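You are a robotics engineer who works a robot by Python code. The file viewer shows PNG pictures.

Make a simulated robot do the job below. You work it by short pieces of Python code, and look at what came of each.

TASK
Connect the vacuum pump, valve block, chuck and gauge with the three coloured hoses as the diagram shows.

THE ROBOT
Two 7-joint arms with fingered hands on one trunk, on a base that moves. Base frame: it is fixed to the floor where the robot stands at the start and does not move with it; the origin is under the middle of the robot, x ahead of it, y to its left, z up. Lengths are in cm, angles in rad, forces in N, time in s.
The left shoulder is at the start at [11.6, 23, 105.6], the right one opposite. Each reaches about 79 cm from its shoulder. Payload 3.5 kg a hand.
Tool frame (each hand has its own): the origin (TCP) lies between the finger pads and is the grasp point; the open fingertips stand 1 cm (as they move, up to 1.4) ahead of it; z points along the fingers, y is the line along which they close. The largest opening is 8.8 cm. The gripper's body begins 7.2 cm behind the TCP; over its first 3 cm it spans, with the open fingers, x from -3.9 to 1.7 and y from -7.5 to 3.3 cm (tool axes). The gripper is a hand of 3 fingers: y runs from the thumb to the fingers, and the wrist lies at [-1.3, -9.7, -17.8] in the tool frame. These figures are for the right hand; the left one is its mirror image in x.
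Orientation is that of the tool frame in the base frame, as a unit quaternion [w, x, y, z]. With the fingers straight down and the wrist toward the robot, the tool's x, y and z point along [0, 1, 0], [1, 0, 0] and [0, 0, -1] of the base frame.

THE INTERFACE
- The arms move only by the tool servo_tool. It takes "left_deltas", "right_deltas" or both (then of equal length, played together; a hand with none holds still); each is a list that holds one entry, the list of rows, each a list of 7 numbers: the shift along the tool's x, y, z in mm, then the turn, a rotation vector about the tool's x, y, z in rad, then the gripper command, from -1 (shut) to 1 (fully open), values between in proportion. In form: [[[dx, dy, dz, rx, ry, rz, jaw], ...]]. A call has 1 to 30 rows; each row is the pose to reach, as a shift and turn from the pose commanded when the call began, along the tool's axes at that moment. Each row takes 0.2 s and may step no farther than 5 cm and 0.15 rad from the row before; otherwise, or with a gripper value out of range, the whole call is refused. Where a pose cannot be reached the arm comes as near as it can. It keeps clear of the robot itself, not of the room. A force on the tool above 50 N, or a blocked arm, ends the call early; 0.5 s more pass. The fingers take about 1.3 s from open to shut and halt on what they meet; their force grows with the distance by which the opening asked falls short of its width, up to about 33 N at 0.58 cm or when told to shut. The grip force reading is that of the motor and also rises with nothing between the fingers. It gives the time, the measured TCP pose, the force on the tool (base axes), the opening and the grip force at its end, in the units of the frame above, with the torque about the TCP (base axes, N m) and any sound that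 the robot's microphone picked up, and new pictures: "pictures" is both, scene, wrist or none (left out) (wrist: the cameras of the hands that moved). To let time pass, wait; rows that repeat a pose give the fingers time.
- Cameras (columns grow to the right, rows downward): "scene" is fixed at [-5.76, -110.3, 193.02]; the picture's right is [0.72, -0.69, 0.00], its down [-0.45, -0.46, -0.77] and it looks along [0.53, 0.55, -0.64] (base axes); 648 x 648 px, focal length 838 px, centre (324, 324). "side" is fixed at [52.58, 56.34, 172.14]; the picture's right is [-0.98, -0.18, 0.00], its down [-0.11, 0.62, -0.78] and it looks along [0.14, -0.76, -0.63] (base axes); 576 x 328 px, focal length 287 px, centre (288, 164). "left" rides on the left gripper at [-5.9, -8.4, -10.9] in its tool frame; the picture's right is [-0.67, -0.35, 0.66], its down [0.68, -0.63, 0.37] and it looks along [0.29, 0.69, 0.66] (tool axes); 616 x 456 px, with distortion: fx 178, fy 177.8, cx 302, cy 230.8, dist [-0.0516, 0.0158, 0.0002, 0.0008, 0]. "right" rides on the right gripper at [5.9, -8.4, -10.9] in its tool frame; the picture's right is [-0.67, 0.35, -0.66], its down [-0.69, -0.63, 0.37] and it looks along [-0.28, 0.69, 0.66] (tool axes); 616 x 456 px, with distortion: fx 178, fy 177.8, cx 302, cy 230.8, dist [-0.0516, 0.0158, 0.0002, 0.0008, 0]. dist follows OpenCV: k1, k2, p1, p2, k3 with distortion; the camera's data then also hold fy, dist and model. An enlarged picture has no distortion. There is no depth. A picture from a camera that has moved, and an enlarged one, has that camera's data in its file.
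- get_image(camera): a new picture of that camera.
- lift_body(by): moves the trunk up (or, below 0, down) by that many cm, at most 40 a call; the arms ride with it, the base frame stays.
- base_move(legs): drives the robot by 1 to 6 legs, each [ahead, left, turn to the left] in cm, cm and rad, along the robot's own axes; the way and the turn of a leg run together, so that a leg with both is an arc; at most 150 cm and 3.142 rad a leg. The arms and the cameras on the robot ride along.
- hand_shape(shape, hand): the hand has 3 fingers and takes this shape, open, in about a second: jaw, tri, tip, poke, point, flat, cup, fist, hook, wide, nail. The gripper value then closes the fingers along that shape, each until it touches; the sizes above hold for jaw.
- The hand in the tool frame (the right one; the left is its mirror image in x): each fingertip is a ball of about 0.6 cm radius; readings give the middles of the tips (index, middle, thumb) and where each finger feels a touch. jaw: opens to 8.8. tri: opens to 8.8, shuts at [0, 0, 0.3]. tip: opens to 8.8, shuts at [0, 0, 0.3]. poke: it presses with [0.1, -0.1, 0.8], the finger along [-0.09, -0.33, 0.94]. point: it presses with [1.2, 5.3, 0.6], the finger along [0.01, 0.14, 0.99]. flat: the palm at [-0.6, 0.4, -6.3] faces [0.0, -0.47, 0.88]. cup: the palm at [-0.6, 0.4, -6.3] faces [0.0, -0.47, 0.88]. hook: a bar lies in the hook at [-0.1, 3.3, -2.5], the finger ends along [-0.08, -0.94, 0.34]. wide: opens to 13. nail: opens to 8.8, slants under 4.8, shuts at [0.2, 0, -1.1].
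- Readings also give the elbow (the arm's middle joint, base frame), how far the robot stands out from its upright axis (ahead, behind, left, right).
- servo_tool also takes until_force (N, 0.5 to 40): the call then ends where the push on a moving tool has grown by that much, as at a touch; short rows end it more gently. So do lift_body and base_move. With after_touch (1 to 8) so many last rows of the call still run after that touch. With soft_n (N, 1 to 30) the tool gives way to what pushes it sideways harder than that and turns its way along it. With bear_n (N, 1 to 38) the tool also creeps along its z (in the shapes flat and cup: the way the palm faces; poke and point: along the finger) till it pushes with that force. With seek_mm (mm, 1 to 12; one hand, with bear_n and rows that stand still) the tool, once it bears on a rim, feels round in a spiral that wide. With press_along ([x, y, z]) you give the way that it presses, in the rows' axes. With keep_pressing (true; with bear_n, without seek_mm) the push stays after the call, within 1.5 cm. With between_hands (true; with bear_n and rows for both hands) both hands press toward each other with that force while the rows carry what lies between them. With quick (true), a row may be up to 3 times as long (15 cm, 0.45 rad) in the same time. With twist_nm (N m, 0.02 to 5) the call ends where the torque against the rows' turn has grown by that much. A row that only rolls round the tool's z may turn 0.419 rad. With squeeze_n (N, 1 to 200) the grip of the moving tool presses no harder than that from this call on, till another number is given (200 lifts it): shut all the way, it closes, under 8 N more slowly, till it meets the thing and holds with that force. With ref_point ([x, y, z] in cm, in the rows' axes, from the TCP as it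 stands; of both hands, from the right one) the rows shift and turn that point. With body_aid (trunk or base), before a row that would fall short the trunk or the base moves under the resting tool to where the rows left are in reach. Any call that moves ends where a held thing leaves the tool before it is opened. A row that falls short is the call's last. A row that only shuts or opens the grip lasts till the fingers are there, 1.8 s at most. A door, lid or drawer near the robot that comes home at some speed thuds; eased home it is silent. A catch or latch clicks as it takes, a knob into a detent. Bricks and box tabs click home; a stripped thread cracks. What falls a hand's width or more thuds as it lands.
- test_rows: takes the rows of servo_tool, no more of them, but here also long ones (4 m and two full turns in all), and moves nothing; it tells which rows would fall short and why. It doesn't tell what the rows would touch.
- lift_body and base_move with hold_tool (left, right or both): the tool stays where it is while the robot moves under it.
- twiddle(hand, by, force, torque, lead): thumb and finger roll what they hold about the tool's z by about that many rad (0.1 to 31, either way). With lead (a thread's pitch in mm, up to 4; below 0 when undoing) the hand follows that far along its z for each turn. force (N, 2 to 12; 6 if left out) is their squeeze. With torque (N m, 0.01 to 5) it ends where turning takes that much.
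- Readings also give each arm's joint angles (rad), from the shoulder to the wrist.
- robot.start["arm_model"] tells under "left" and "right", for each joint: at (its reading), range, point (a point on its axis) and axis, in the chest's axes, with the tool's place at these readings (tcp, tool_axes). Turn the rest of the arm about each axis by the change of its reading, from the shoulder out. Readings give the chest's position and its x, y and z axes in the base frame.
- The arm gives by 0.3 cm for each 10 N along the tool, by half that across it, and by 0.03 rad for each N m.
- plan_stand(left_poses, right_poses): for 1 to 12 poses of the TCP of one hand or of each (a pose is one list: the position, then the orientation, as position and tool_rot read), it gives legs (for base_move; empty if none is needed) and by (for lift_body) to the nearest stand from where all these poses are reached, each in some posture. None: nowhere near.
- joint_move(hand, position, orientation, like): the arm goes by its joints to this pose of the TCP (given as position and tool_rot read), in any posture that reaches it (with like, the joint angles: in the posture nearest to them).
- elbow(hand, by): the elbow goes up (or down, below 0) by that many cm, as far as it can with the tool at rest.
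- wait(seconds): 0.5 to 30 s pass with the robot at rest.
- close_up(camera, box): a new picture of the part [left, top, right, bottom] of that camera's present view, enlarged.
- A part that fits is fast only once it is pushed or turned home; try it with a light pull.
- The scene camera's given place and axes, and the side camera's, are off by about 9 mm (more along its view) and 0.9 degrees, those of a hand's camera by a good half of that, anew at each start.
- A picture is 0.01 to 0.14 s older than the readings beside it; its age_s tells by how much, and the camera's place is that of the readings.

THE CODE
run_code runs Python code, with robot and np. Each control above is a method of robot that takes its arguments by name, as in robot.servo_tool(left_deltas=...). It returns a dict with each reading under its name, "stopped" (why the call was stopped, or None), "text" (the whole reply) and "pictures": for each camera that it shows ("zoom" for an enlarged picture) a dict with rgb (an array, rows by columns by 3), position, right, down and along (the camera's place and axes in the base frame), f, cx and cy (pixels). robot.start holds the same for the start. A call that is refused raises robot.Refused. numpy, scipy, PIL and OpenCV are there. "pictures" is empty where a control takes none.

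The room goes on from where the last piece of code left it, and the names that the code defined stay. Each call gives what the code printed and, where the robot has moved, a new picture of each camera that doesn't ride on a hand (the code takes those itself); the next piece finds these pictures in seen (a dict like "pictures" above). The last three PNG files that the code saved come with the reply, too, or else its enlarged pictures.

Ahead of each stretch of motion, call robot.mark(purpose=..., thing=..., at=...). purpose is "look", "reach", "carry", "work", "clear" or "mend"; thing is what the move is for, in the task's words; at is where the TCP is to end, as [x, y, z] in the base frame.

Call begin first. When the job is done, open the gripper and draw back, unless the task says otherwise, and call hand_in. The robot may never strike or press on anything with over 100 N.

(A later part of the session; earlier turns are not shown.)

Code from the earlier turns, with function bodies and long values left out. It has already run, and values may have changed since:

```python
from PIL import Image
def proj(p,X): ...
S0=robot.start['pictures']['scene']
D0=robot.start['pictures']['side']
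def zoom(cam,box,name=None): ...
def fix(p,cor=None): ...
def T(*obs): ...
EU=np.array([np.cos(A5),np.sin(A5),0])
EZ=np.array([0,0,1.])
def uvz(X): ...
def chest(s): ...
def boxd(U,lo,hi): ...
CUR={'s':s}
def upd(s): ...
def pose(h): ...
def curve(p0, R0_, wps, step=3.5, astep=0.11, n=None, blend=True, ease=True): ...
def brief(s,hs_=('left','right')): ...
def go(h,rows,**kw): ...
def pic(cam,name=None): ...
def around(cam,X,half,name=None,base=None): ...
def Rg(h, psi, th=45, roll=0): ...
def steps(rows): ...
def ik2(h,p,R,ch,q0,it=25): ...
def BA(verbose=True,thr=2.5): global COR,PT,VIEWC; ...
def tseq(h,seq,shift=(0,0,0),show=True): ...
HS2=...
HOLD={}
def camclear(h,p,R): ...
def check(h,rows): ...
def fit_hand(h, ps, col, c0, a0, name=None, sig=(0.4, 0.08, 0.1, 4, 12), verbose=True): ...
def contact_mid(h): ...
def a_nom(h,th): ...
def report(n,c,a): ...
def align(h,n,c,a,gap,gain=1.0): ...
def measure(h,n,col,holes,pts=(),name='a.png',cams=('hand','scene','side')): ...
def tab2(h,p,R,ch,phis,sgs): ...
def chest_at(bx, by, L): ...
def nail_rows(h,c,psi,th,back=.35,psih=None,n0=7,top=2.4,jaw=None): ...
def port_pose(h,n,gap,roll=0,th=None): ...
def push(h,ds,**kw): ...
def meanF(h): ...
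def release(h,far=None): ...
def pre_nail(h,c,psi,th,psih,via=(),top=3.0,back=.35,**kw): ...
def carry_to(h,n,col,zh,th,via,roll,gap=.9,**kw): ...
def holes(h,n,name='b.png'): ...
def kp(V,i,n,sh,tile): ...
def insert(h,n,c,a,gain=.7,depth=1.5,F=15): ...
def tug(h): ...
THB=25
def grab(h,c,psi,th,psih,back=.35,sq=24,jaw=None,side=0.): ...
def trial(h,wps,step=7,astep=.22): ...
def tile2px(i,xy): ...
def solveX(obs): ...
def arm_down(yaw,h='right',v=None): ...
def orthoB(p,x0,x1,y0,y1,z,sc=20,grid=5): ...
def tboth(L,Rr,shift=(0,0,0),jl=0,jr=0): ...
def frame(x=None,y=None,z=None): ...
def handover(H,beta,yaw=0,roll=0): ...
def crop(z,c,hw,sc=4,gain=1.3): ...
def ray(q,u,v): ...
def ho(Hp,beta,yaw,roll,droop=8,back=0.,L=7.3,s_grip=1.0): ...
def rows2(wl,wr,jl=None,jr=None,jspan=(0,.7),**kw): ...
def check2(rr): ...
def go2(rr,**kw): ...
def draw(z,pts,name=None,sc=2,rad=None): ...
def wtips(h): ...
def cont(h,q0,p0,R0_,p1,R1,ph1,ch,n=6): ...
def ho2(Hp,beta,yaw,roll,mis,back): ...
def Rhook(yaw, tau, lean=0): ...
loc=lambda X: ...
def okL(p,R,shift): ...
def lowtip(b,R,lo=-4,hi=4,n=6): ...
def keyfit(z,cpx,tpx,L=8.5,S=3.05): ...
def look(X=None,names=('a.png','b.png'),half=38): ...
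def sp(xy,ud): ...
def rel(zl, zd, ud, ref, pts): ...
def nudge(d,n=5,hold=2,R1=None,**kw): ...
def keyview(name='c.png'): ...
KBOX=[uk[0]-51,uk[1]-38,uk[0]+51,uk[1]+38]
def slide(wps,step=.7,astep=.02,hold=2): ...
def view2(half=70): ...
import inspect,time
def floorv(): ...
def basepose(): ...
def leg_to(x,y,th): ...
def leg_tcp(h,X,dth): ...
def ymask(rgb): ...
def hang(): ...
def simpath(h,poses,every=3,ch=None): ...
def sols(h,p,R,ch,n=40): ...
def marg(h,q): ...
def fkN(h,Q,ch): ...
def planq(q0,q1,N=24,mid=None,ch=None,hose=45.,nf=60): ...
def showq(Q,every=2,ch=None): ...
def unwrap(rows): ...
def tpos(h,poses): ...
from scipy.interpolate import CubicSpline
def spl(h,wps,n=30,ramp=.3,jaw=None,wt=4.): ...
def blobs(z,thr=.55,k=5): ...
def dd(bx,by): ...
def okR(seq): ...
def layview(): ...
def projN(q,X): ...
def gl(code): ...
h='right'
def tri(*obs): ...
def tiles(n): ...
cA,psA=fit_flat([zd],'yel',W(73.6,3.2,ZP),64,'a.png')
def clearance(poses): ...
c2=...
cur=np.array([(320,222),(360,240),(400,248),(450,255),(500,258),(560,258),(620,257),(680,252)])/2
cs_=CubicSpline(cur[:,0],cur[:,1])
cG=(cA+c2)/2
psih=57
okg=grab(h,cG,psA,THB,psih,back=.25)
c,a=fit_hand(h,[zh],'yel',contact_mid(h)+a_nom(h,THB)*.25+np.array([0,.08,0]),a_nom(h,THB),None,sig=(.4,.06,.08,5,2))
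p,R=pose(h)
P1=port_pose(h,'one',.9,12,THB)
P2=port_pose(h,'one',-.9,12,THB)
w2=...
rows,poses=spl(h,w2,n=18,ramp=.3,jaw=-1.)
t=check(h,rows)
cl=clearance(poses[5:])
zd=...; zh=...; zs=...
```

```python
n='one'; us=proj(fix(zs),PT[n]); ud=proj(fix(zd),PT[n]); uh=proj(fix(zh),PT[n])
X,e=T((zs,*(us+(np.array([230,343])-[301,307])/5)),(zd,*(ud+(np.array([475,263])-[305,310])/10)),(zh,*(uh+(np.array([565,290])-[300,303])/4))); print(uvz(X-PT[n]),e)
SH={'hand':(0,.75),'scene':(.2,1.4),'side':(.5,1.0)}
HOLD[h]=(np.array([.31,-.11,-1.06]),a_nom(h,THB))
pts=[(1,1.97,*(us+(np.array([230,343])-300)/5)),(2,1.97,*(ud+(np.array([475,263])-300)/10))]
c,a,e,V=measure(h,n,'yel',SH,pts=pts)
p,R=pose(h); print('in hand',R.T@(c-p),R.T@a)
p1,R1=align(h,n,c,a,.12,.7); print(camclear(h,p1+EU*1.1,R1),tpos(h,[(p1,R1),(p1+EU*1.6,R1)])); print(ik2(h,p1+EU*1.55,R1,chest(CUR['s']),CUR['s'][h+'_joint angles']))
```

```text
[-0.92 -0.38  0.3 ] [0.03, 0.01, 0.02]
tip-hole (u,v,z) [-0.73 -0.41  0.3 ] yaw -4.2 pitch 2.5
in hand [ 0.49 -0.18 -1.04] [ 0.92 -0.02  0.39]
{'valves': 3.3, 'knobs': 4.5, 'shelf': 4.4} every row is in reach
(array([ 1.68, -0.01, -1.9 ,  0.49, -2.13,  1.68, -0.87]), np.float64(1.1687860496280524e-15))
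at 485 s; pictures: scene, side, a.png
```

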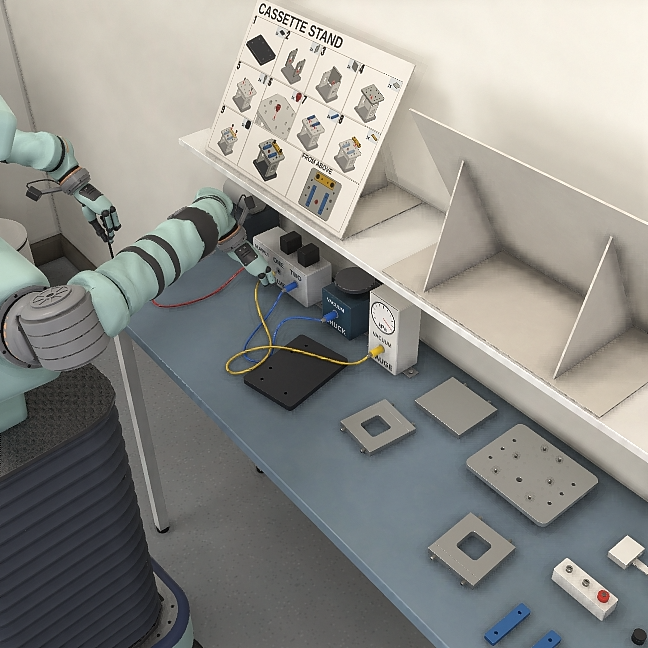

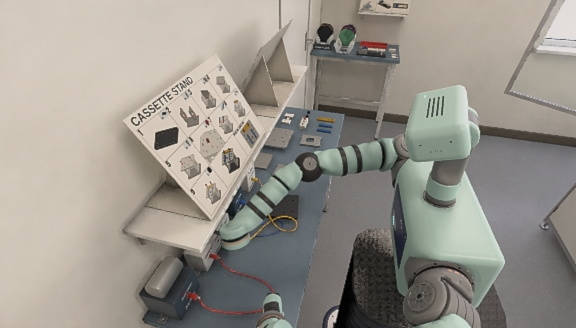

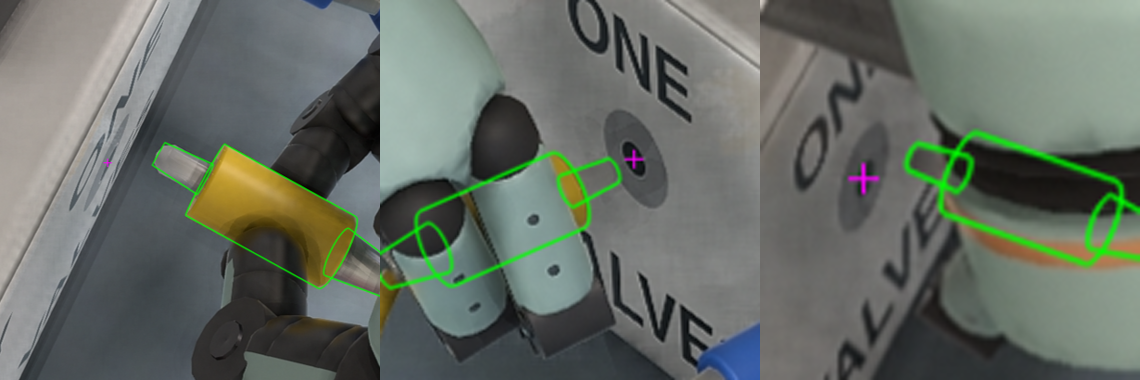

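```python
s=insert(h,n,c,a,gain=.7,depth=1.55); print(s['right_fingertips'])
zs,zd,zh=tiles(n); draw(zh,[],'b.png',2)
```

```text
t 487.7 stopped None
right [85.33, 2.04, 88.41] uvz [84.83  9.47 88.41] F [-10.5, -3.8, -0.6] T [0.03, -0.1, -0.06] open 0.58 grip 24.2 q [1.702, 0.016, -1.915, 0.565, -2.107, 1.677, -0.827] el [57.27, -8.08, 115.31]
    left_mean force: [0.06, 0.01, -0.01]
    left_touch: [[-0.12, 0.27, 0.25], -, [-0.08, -0.2, 0.22]]
    right_mean force: [-10.06, -3.66, -0.3]
    right_touch: [[0.35, 0.54, -1.03], -, [0.22, -0.73, -1.23]]
    right joints allow a turn about the tool's z of: [0.0, -1.571]
    heard: snap
advance [ 1.31 -0.1   0.16] F [-9.7  -4.52 -0.3 ]
[[0.31, 0.8, -0.99], [-0.67, -0.23, -4.85], [0.1, -1.19, -1.25]]
at 488 s; pictures: scene, side, a.png, b.png
```

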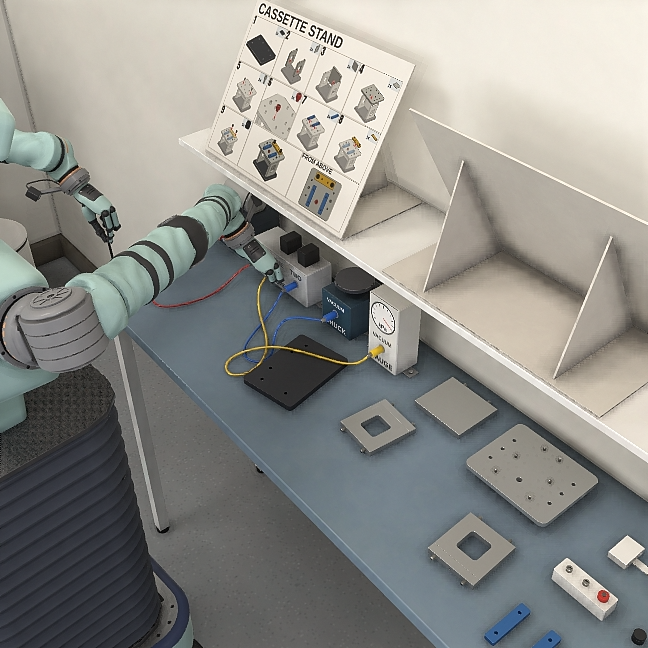

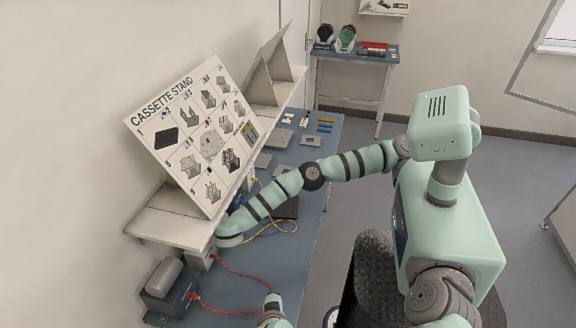

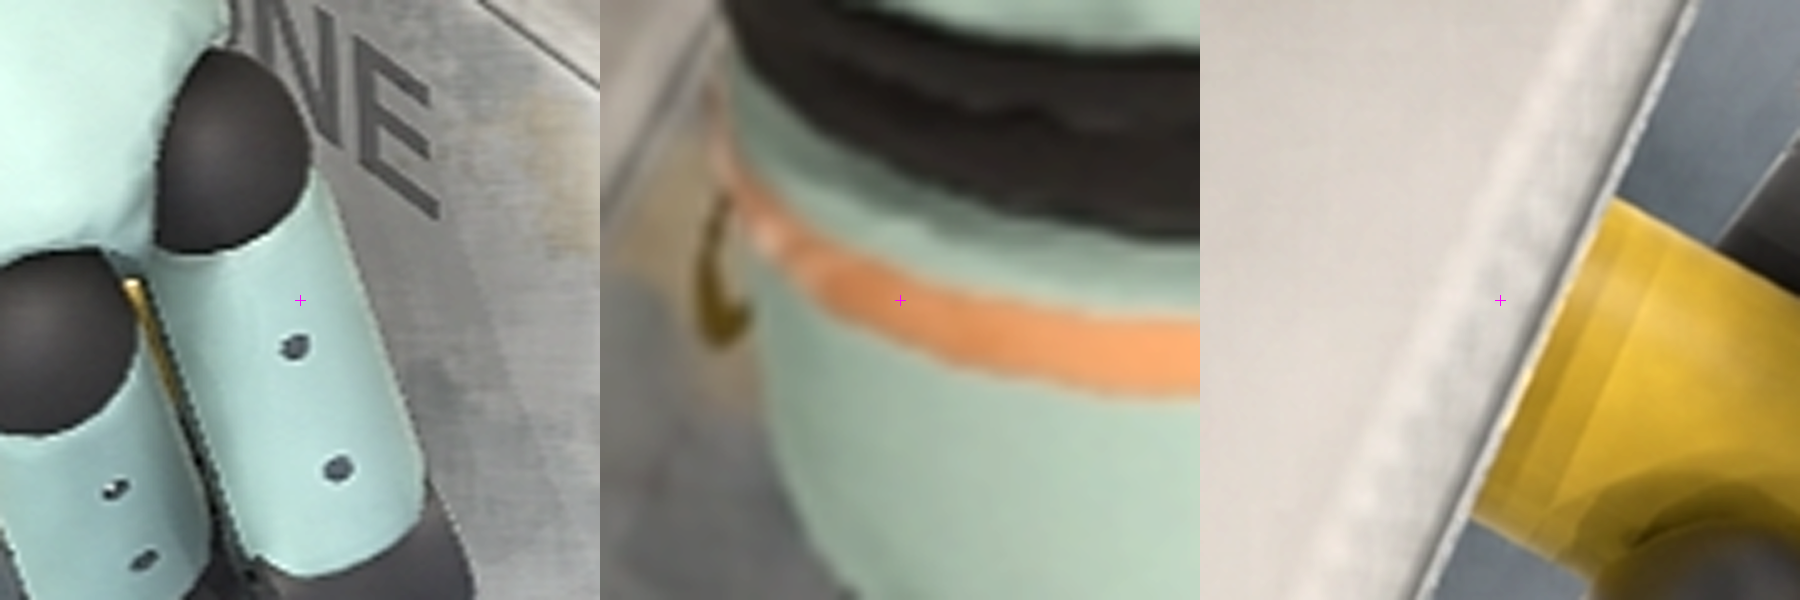

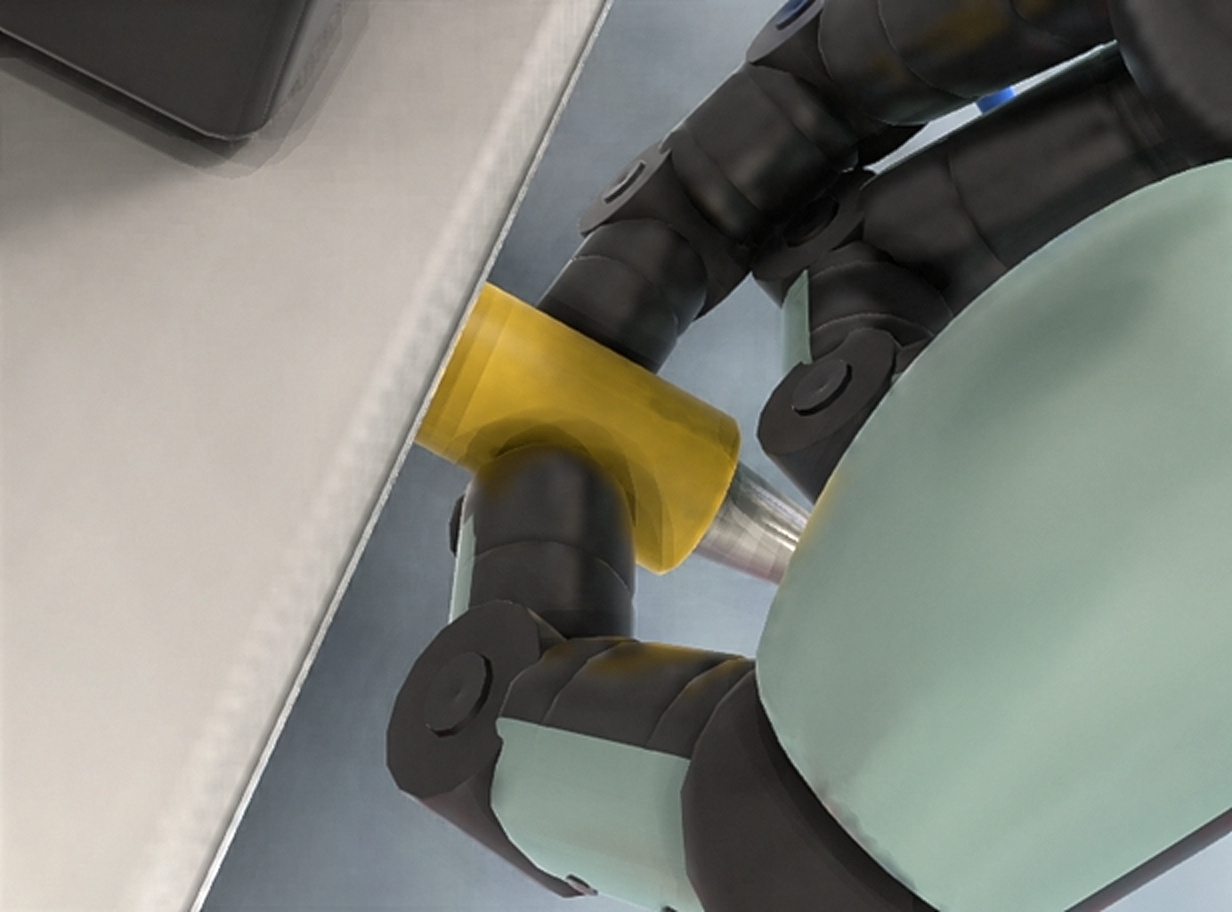

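```python
okt=tug(h); print(okt)
if okt:
    s=release(h)
    draw(around('scene',PT['two']-EU*8,110,None,dict(S0)),[],'a.png',1.5); draw(pic('right'),[],'b.png',1.5)
```

```text
t 488.8 stopped None
right [85.17, 2.27, 88.36] uvz [84.65  9.68 88.36] F [0.8, -3.0, 0.1] T [0.05, 0.03, 0.0] open 0.57 grip 23.5 q [1.716, 0.04, -1.915, 0.627, -2.11, 1.679, -0.794] el [57.4, -8.36, 116.35]
    left_mean force: [0.43, 0.28, -0.13]
    left_touch: [[-0.13, 0.32, 0.31], -, [-0.06, -0.18, 0.26]]
    right_mean force: [0.92, -3.31, 0.21]
    right_touch: [[0.28, 0.52, -0.97], -, [0.29, -0.77, -1.21]]
    right joints allow a turn about the tool's z of: [0.175, -1.571]
moved [-0.18  0.22 -0.05] [[0.31, 0.8, -0.99], [-0.67, -0.23, -4.85], [0.24, -1.2, -1.16]]
pull [ 1.2  -3.22  0.21]
False
at 489 s; pictures: scene, side
```

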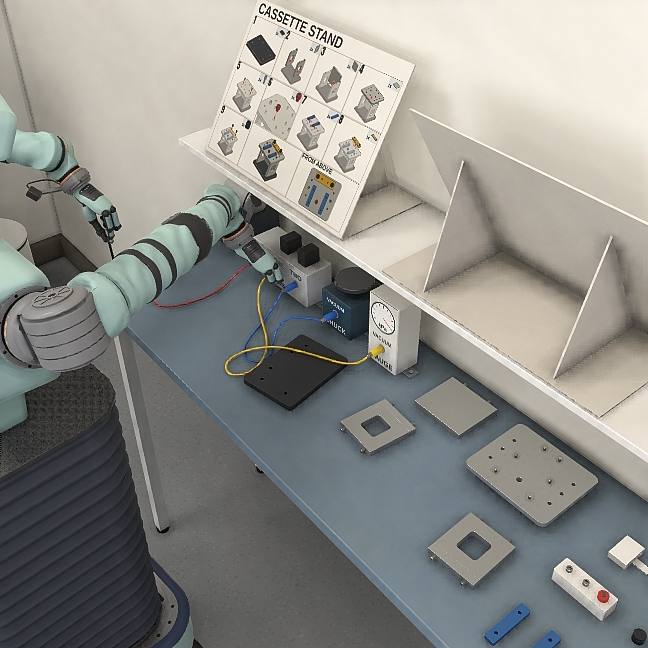

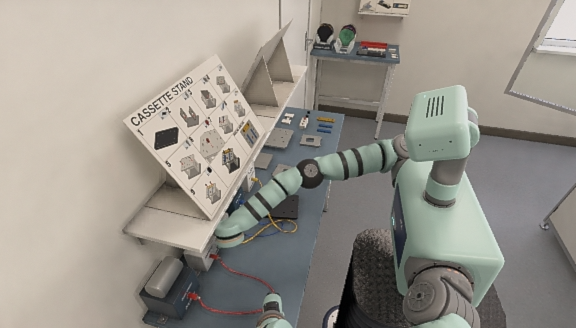

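```python
s=push(h,[(-.12,-.03,0)]*3); F=meanF(h); print(F)
if F[0]>2.2:
    s=release(h)
    draw(around('scene',PT['two']-EU*8,110,None,dict(S0)),[],'a.png',1.5); draw(pic('right'),[],'b.png',1.5)
```

```text
t 489.5 stopped None
right [85.06, 2.12, 88.34] uvz [84.55  9.53 88.34] F [4.2, -0.8, 0.0] T [0.06, 0.07, 0.0] open 0.54 grip 23.8 q [1.719, 0.051, -1.915, 0.649, -2.112, 1.677, -0.782] el [57.54, -8.88, 116.14]
    left_mean force: [0.38, -0.4, 0.1]
    left_touch: [[-0.1, 0.26, 0.26], -, [-0.03, -0.15, 0.29]]
    right_mean force: [4.27, -1.99, 0.47]
    right_touch: [[0.37, 0.53, -1.02], -, [0.3, -0.9, -1.04]]
    right joints allow a turn about the tool's z of: [0.175, -1.571]
moved [-0.1  -0.16 -0.02] [[0.31, 0.7, -1.0], [-0.67, -0.23, -4.85], [0.32, -1.21, -1.16]]
[ 4.43 -1.61  0.47]
t 492.4 stopped None
right [81.21, 2.58, 91.92] uvz [80.68  9.65 91.92] F [0.1, -0.6, -0.6] T [-0.02, 0.0, 0.05] open 3.19 grip 0.0 q [1.847, 0.204, -1.897, 1.045, -2.117, 1.738, -0.599] el [58.5, -12.03, 121.21]
    left_touch: [[-0.12, 0.33, 0.27], -, [-0.06, -0.17, 0.3]]
    right joints allow a turn about the tool's z of: [3.665, -1.571]
at 492 s; pictures: scene, side, a.png, b.png
```

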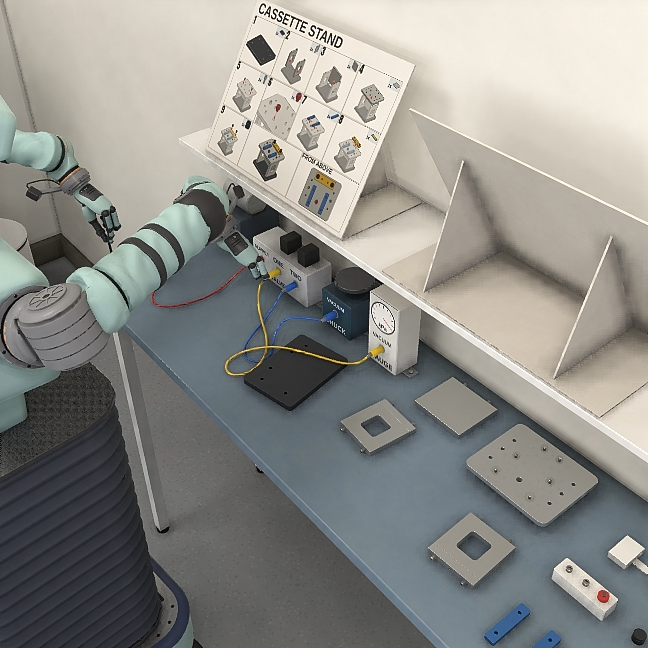

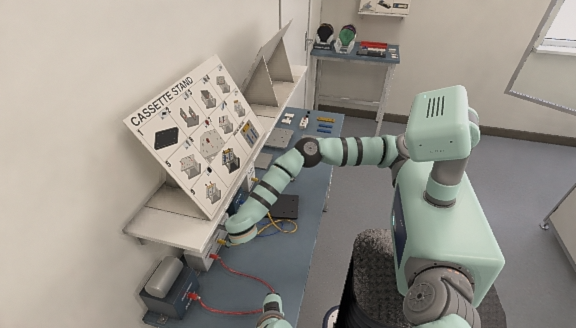

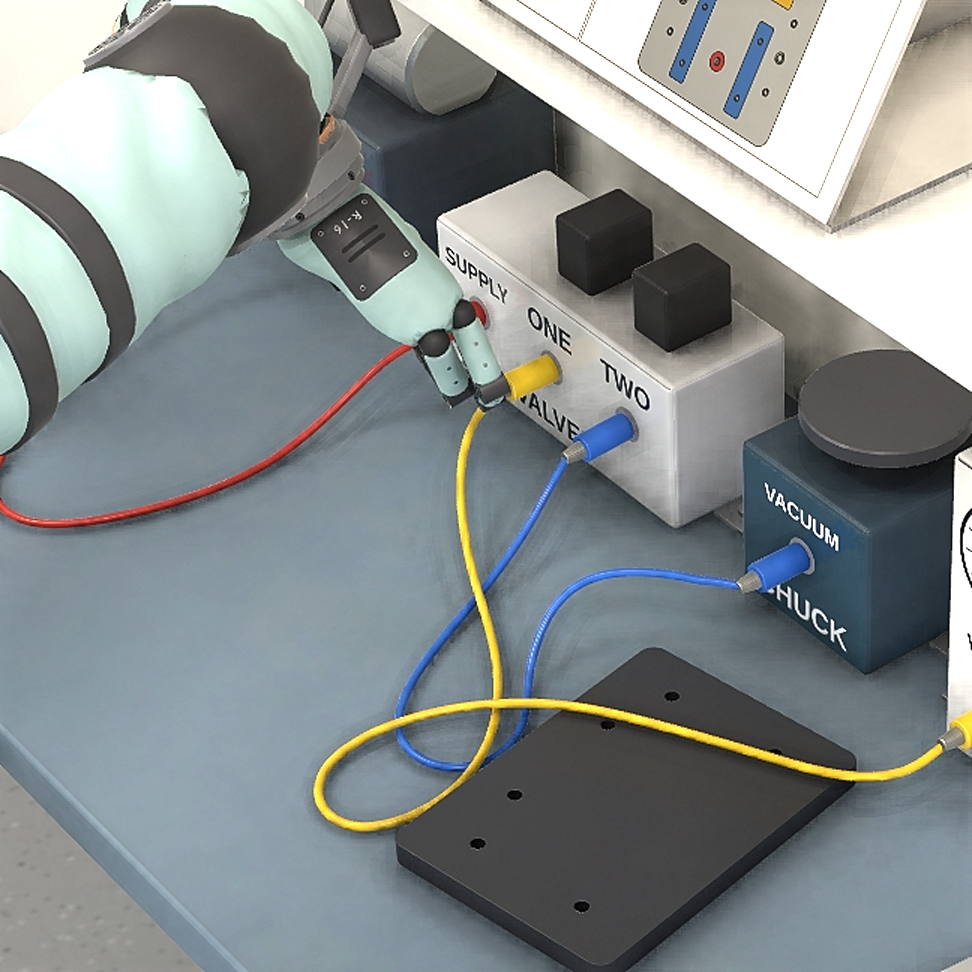

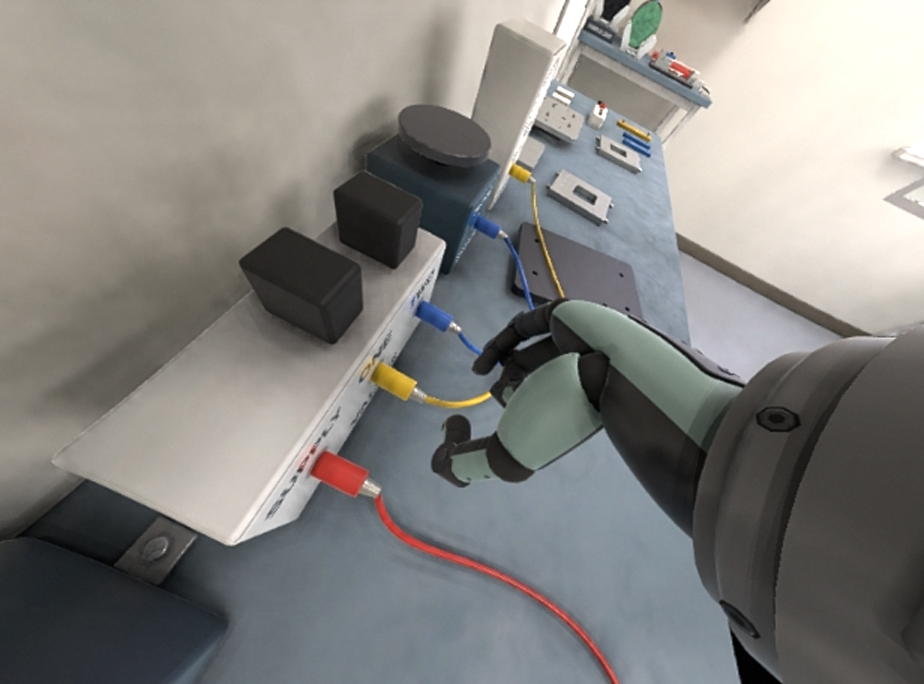

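```python
zr=around('scene',np.array([77,-88,86.]),60,None,dict(S0))
Image.fromarray(np.hstack([orthoB(zr,62,88,-100,-74,86.15,sc=24,grid=2)])).save('a.png')
zr2=around('side',np.array([75,-88,86.]),27,None,dict(D0)); draw(zr2,[],'b.png',2)
print(HS2); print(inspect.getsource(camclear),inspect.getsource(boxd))
b0=basepose(); ch=chest(CUR['s'])
def keypath(yw=0,tau=-10,x=77.2,y0=-94.5):
    L=8.55; zc=86.45
    P=[(np.array([60,-72,101.]),Rhook(-38,tau,-22)),(np.array([68,-79,97.6]),Rhook(yw-10,tau,-50)),(np.array([75,-84,97.]),Rhook(yw,tau,-55)),(np.array([x,y0-.3,zc+L+.7]),Rhook(yw,tau,-55))]
    for a_ in(20,45,70,87): P.append((np.array([x,y0+.5+L*np.sin(np.radians(a_)),zc+L*np.cos(np.radians(a_))]),Rhook(yw,tau,-55+a_*.17)))
    return P
for bx,by in[(18,-78),(22,-78),(22,-86),(18,-90)]:
    sh=np.array([bx-b0[0],by-b0[1],0]); print(bx,by,tseq('left',[('p',np.array([bx+38,by+22,103.]),Rhook(-70,-8))]+[('k',)+w_ for w_ in keypath()],shift=sh,show=False)[:200])
sh=np.array([22-b0[0],-82-b0[1],0]); simpath('left',curve(pose('left')[0]+sh,pose('left')[1],keypath())[0],every=3,ch=(ch[0]+sh,ch[1]))
```

```text
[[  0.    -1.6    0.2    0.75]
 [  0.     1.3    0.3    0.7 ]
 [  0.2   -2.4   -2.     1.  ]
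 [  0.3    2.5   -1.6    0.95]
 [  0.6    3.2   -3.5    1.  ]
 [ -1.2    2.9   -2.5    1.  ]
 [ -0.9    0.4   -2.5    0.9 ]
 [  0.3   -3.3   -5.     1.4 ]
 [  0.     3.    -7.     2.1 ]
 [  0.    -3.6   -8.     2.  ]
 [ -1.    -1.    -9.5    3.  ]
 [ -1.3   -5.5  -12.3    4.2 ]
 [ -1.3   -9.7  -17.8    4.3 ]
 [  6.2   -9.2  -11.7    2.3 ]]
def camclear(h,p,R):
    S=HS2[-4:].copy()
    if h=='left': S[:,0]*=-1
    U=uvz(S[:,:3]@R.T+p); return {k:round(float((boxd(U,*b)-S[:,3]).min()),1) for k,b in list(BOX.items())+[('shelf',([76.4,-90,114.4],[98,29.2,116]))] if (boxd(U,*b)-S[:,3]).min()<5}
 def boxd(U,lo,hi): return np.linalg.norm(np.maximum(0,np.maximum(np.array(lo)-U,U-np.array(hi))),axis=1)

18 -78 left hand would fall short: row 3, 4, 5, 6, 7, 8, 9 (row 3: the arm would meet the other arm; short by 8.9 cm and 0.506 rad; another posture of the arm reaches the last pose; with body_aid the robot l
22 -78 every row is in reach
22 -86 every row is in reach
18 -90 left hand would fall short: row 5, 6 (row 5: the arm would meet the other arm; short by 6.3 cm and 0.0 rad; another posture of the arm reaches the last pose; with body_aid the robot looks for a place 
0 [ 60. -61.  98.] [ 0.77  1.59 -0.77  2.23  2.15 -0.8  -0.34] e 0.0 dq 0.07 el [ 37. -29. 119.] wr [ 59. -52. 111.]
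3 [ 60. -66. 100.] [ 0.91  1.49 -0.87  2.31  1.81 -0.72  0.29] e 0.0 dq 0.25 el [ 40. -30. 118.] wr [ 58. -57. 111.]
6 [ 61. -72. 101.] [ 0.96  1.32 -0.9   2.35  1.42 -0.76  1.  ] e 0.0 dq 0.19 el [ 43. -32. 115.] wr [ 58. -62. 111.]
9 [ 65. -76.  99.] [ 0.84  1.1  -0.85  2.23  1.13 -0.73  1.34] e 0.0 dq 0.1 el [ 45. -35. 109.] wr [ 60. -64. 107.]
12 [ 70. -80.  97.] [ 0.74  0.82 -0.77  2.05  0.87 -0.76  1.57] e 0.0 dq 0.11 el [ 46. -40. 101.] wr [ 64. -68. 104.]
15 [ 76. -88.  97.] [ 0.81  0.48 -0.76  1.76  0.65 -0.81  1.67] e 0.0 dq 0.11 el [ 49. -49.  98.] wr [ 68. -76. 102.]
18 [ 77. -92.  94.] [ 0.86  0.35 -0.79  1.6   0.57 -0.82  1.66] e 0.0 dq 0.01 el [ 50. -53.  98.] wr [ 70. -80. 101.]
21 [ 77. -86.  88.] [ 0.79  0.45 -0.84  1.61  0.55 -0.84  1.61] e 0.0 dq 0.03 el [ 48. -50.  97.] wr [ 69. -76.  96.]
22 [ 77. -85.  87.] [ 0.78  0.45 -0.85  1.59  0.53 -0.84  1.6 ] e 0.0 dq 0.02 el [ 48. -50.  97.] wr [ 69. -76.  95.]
at 492 s; pictures: scene, side, a.png, b.png
```

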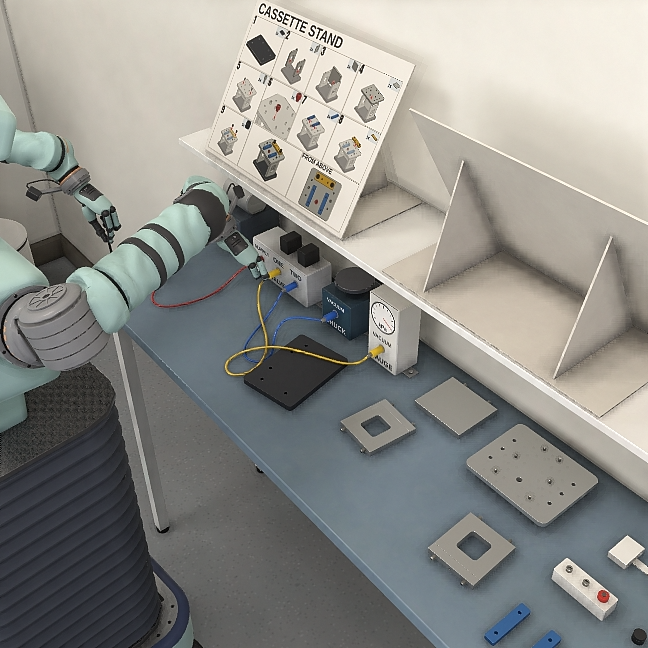

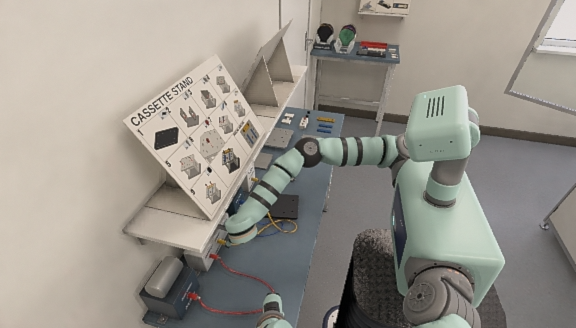

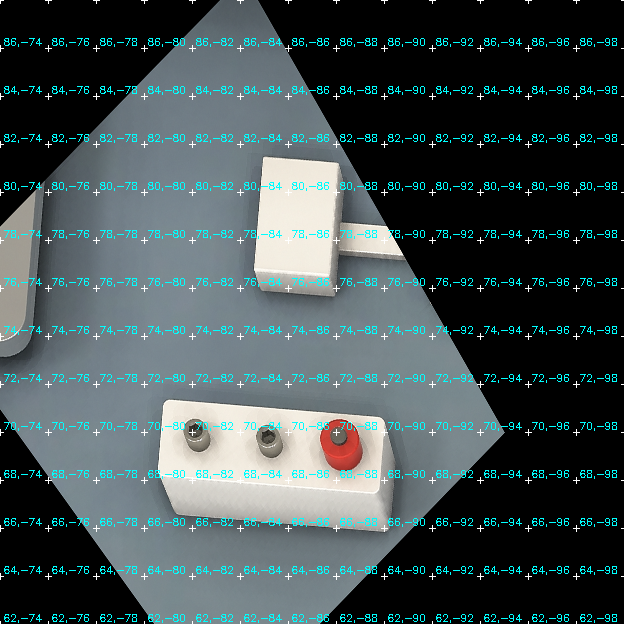

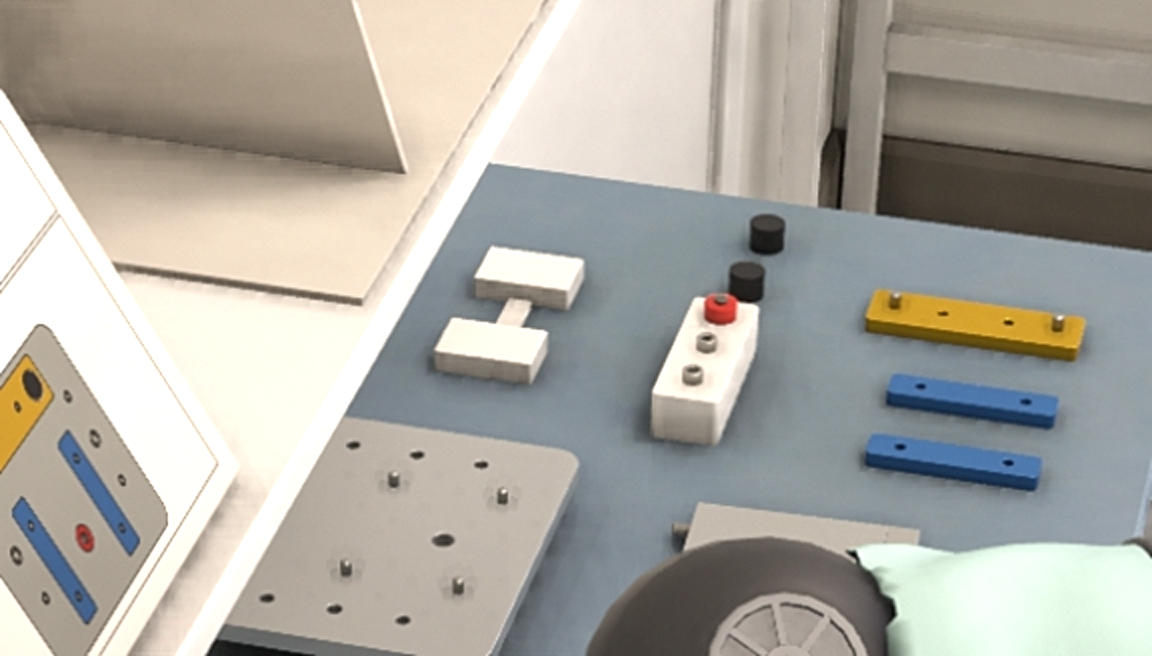

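```python
p,R=pose('right')
wr=[(np.array([74,-1,95.]),Rg('right',8,THB,14)),(np.array([67,-18,100.]),Rg('right',25,THB,12)),(np.array([58,-43,104.]),Rg('right',35,THB,6))]
wl=[(np.array([60.5,19,101.]),Rhook(-45,-9,-15))]
rr_,pr_=spl('right',wr,n=18,ramp=.3); rl,pl_=spl('left',wl,n=18,ramp=.45)
rr={'left_deltas':[rl],'right_deltas':[rr_]}; t=check2(rr); print(steps(rl),steps(rr_),t); cl=clearance(pr_)
if 'every row' in t and cl>1.5:
    robot.mark(purpose='clear',thing='yellow hose plug',at=[58,-43,104])
    s=go2(rr)
    zz=around('scene',PT['two']-EU*6,150,None,dict(S0)); draw(zz,[],'a.png',1.5); draw(around('side',PT['two']-EU*6,75,None,dict(D0)),[],'b.png',2)
```

```text
(np.float64(0.7589311429268184), 0.04680819017990471) (np.float64(4.561533622406526), 0.07684022922661489) every row is in reach
{'shelf': 2.0, 'cam_shelf': 2.0, 'arm_shelf': 1.7}
t 497.1 stopped None
left [60.45, 18.86, 100.98] uvz [ 58.58  24.06 100.98] F [1.0, -0.5, -0.8] T [0.01, 0.03, 0.0] open 0.16 grip 3.0 q [0.935, 1.524, -0.862, 2.381, 1.702, -0.731, 0.586] el [40.48, 55.77, 119.0]
right [58.15, -43.05, 104.17] uvz [ 61.68 -37.82 104.17] F [-0.5, 1.1, -0.1] T [0.01, 0.03, -0.02] open 3.19 grip 0.1 q [2.065, 2.382, -2.037, 2.37, -2.412, 1.281, -1.78] el [18.7, -47.54, 122.4]
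    left_touch: [[-0.07, 0.34, 0.39], -, [-0.02, -0.23, 0.26]]
    left joints allow a turn about the tool's z of: [1.571, -0.524]
    right joints allow a turn about the tool's z of: [5.934, -0.873]
at 497 s; pictures: scene, side, a.png, b.png
```

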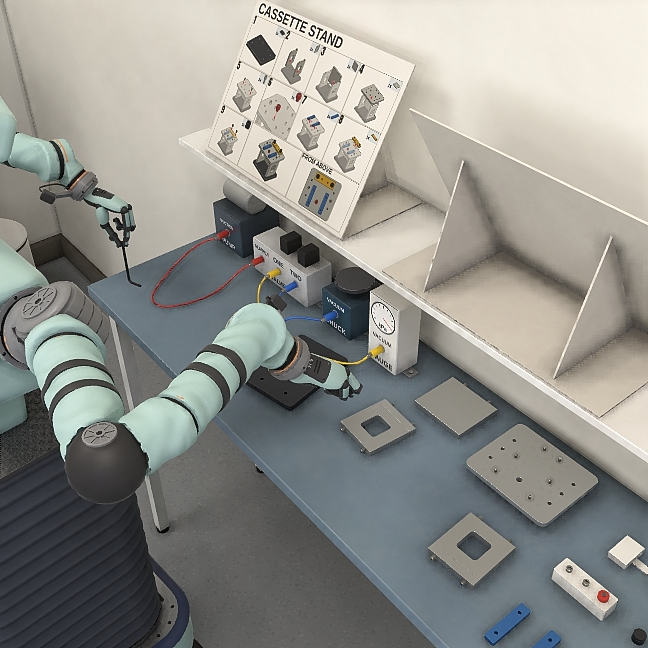

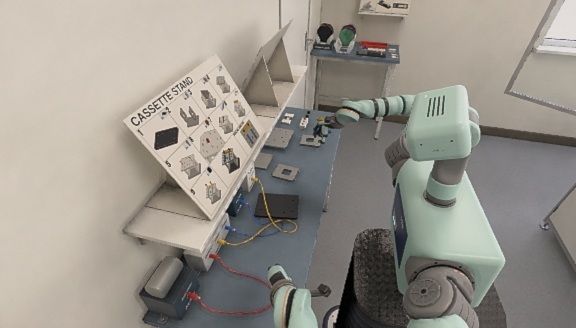

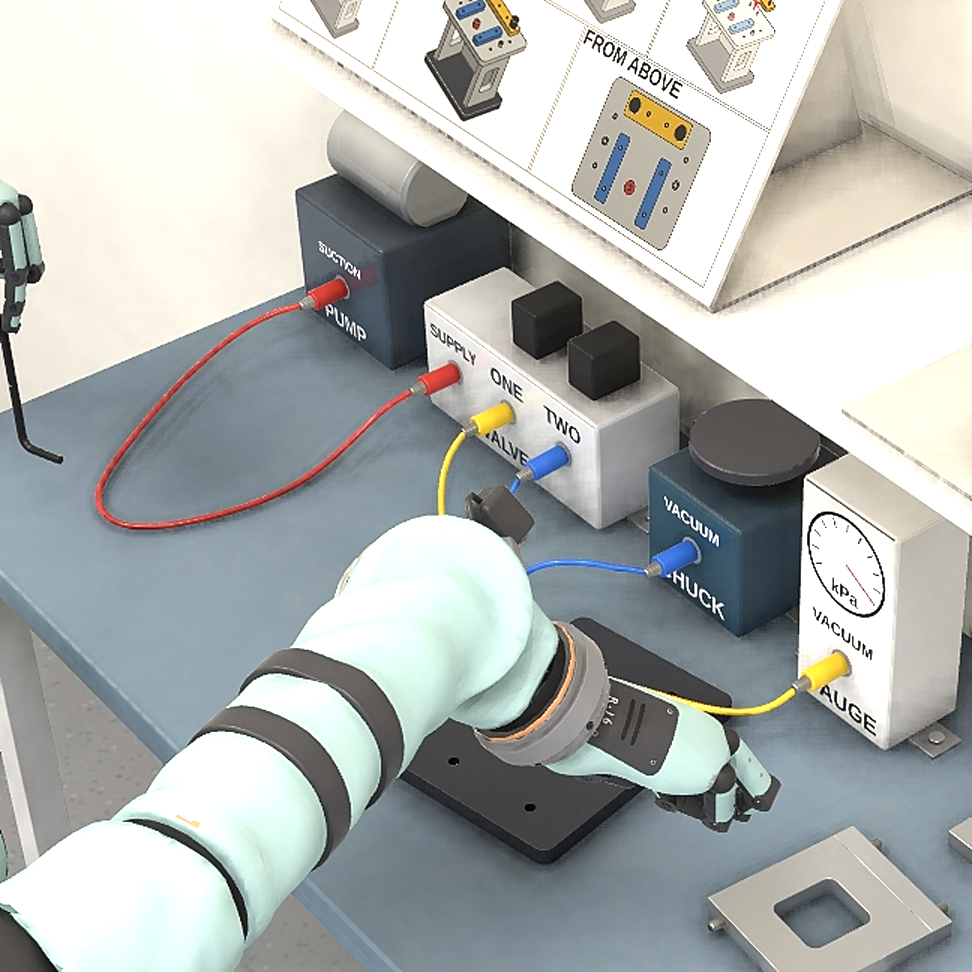

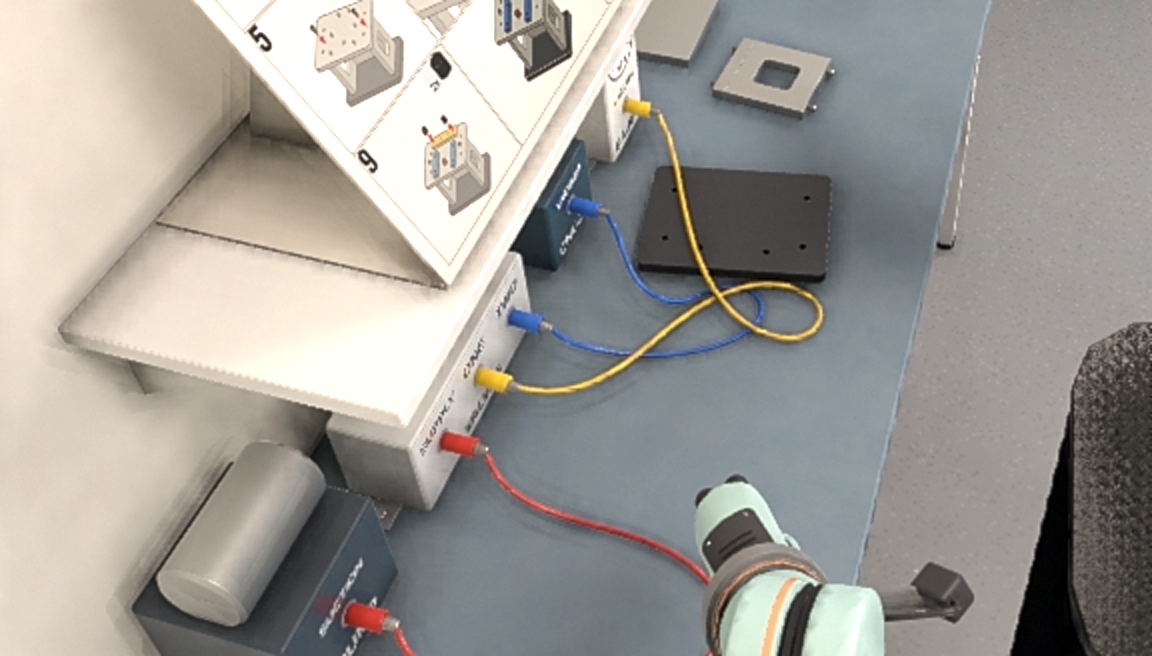

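```python
b0=basepose(); bx,by=19,-80; sh=np.array([bx-b0[0],by-b0[1],0])
t=tseq('left',[('k',)+w_ for w_ in keypath(x=77.7)],shift=sh,show=False); print(t,CUR['s']['stands out'])
if 'every row' in t:
    robot.mark(purpose='carry',thing='hex key back to its rest',at=[77.7,-86,86.8])
    s=upd(robot.base_move(legs=[leg_to(bx,by,0)])); brief(s); print(basepose(),s['left_fingertips'])
    k=zoom('left',KBOX); pl=pic('left'); draw(k,[],'a.png',1.5); Image.fromarray(orthoB(pl,58,90,-102,-66,86.15,sc=22,grid=4)).save('b.png')
```

```text
every row is in reach [41.8, 24.4, 58.4, 57.9]
t 501.6 stopped None
left [56.33, -64.0, 101.09] uvz [ 61.69 -58.85 101.09] F [-0.4, 0.4, 0.0] T [0.01, 0.02, -0.02] open 0.16 grip 2.3 q [0.937, 1.524, -0.862, 2.381, 1.702, -0.733, 0.59] el [36.23, -27.29, 119.16]
right [54.23, -125.96, 104.13] uvz [  65.   -120.75  104.13] F [0.6, -1.0, 0.4] T [0.04, -0.01, 0.03] open 3.19 grip 0.1 q [2.063, 2.384, -2.035, 2.372, -2.41, 1.283, -1.782] el [14.8, -130.51, 122.07]
    left_touch: [[-0.07, 0.37, 0.22], -, [-0.15, -0.16, 0.28]]
[ 18.46 -79.21  -0.  ] [[-0.21, 0.46, 0.29], [0.75, -0.3, -4.47], [-0.1, -0.69, 0.19]]
at 502 s; pictures: scene, side, a.png, b.png
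```

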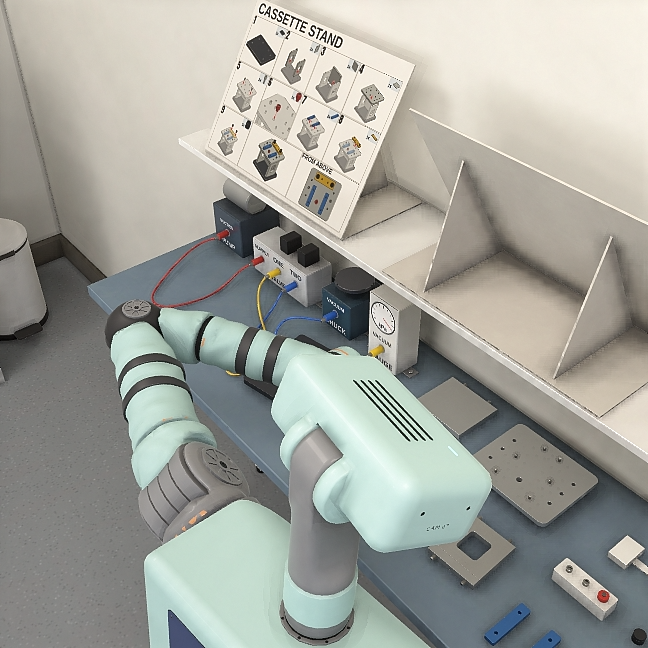

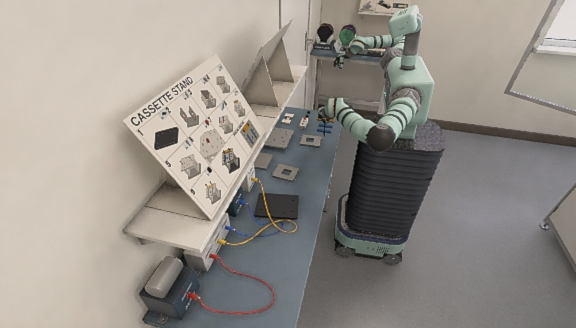

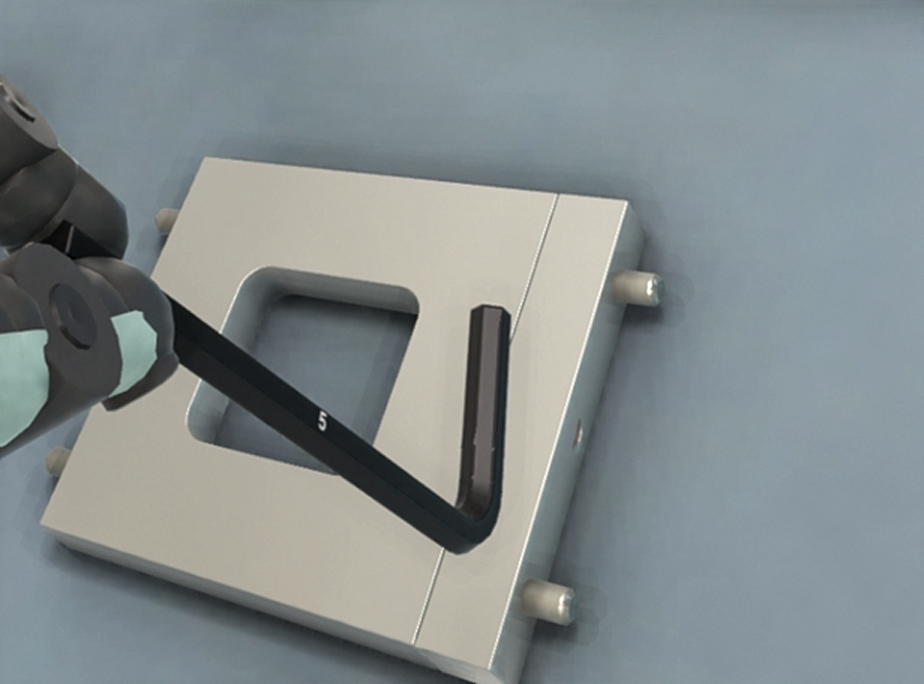

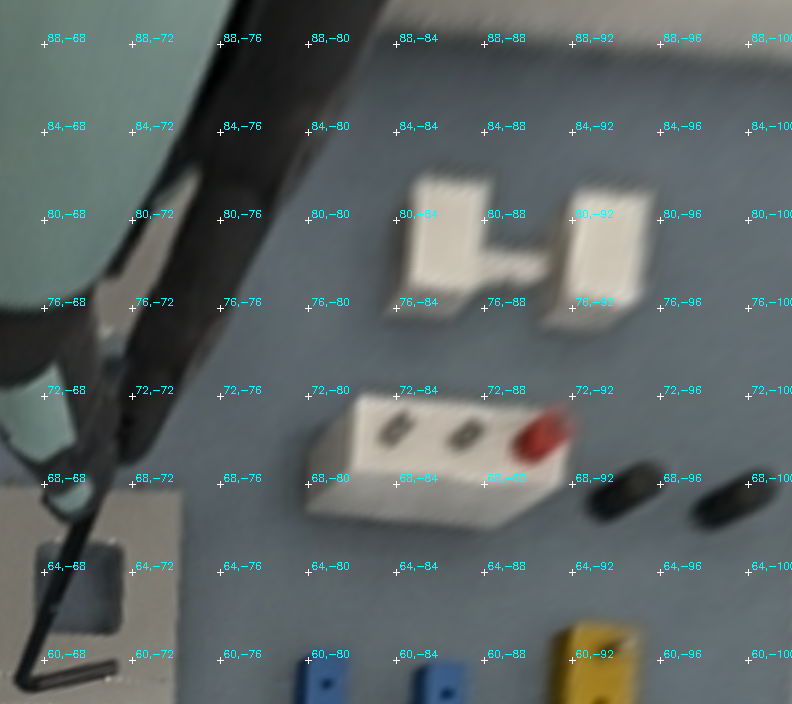

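```python
p,R=pose('left'); C,Tp=keyfit(k,(470/1.5,530/1.5),(490/1.5,315/1.5)); print(p,C-p)
zd=around('side',p-EZ*4,27,None,dict(D0)); draw(zd,[p,C,Tp],'b.png',2,rad=.3)
z1=around('left',p,16); draw(z1,[],'a.png',1.5)
```

```text
corner [ 55.8  -64.94  92.43] [ 1.25 -1.08  8.57] tip [ 56.3  -67.95  92.6 ] [-0.39  1.4   9.25] legs angle 92 leg [ 0.16 -0.99  0.05]
[ 56.33 -64.   101.09] [-0.53 -0.94 -8.66]
at 502 s; pictures: b.png, a.png
```

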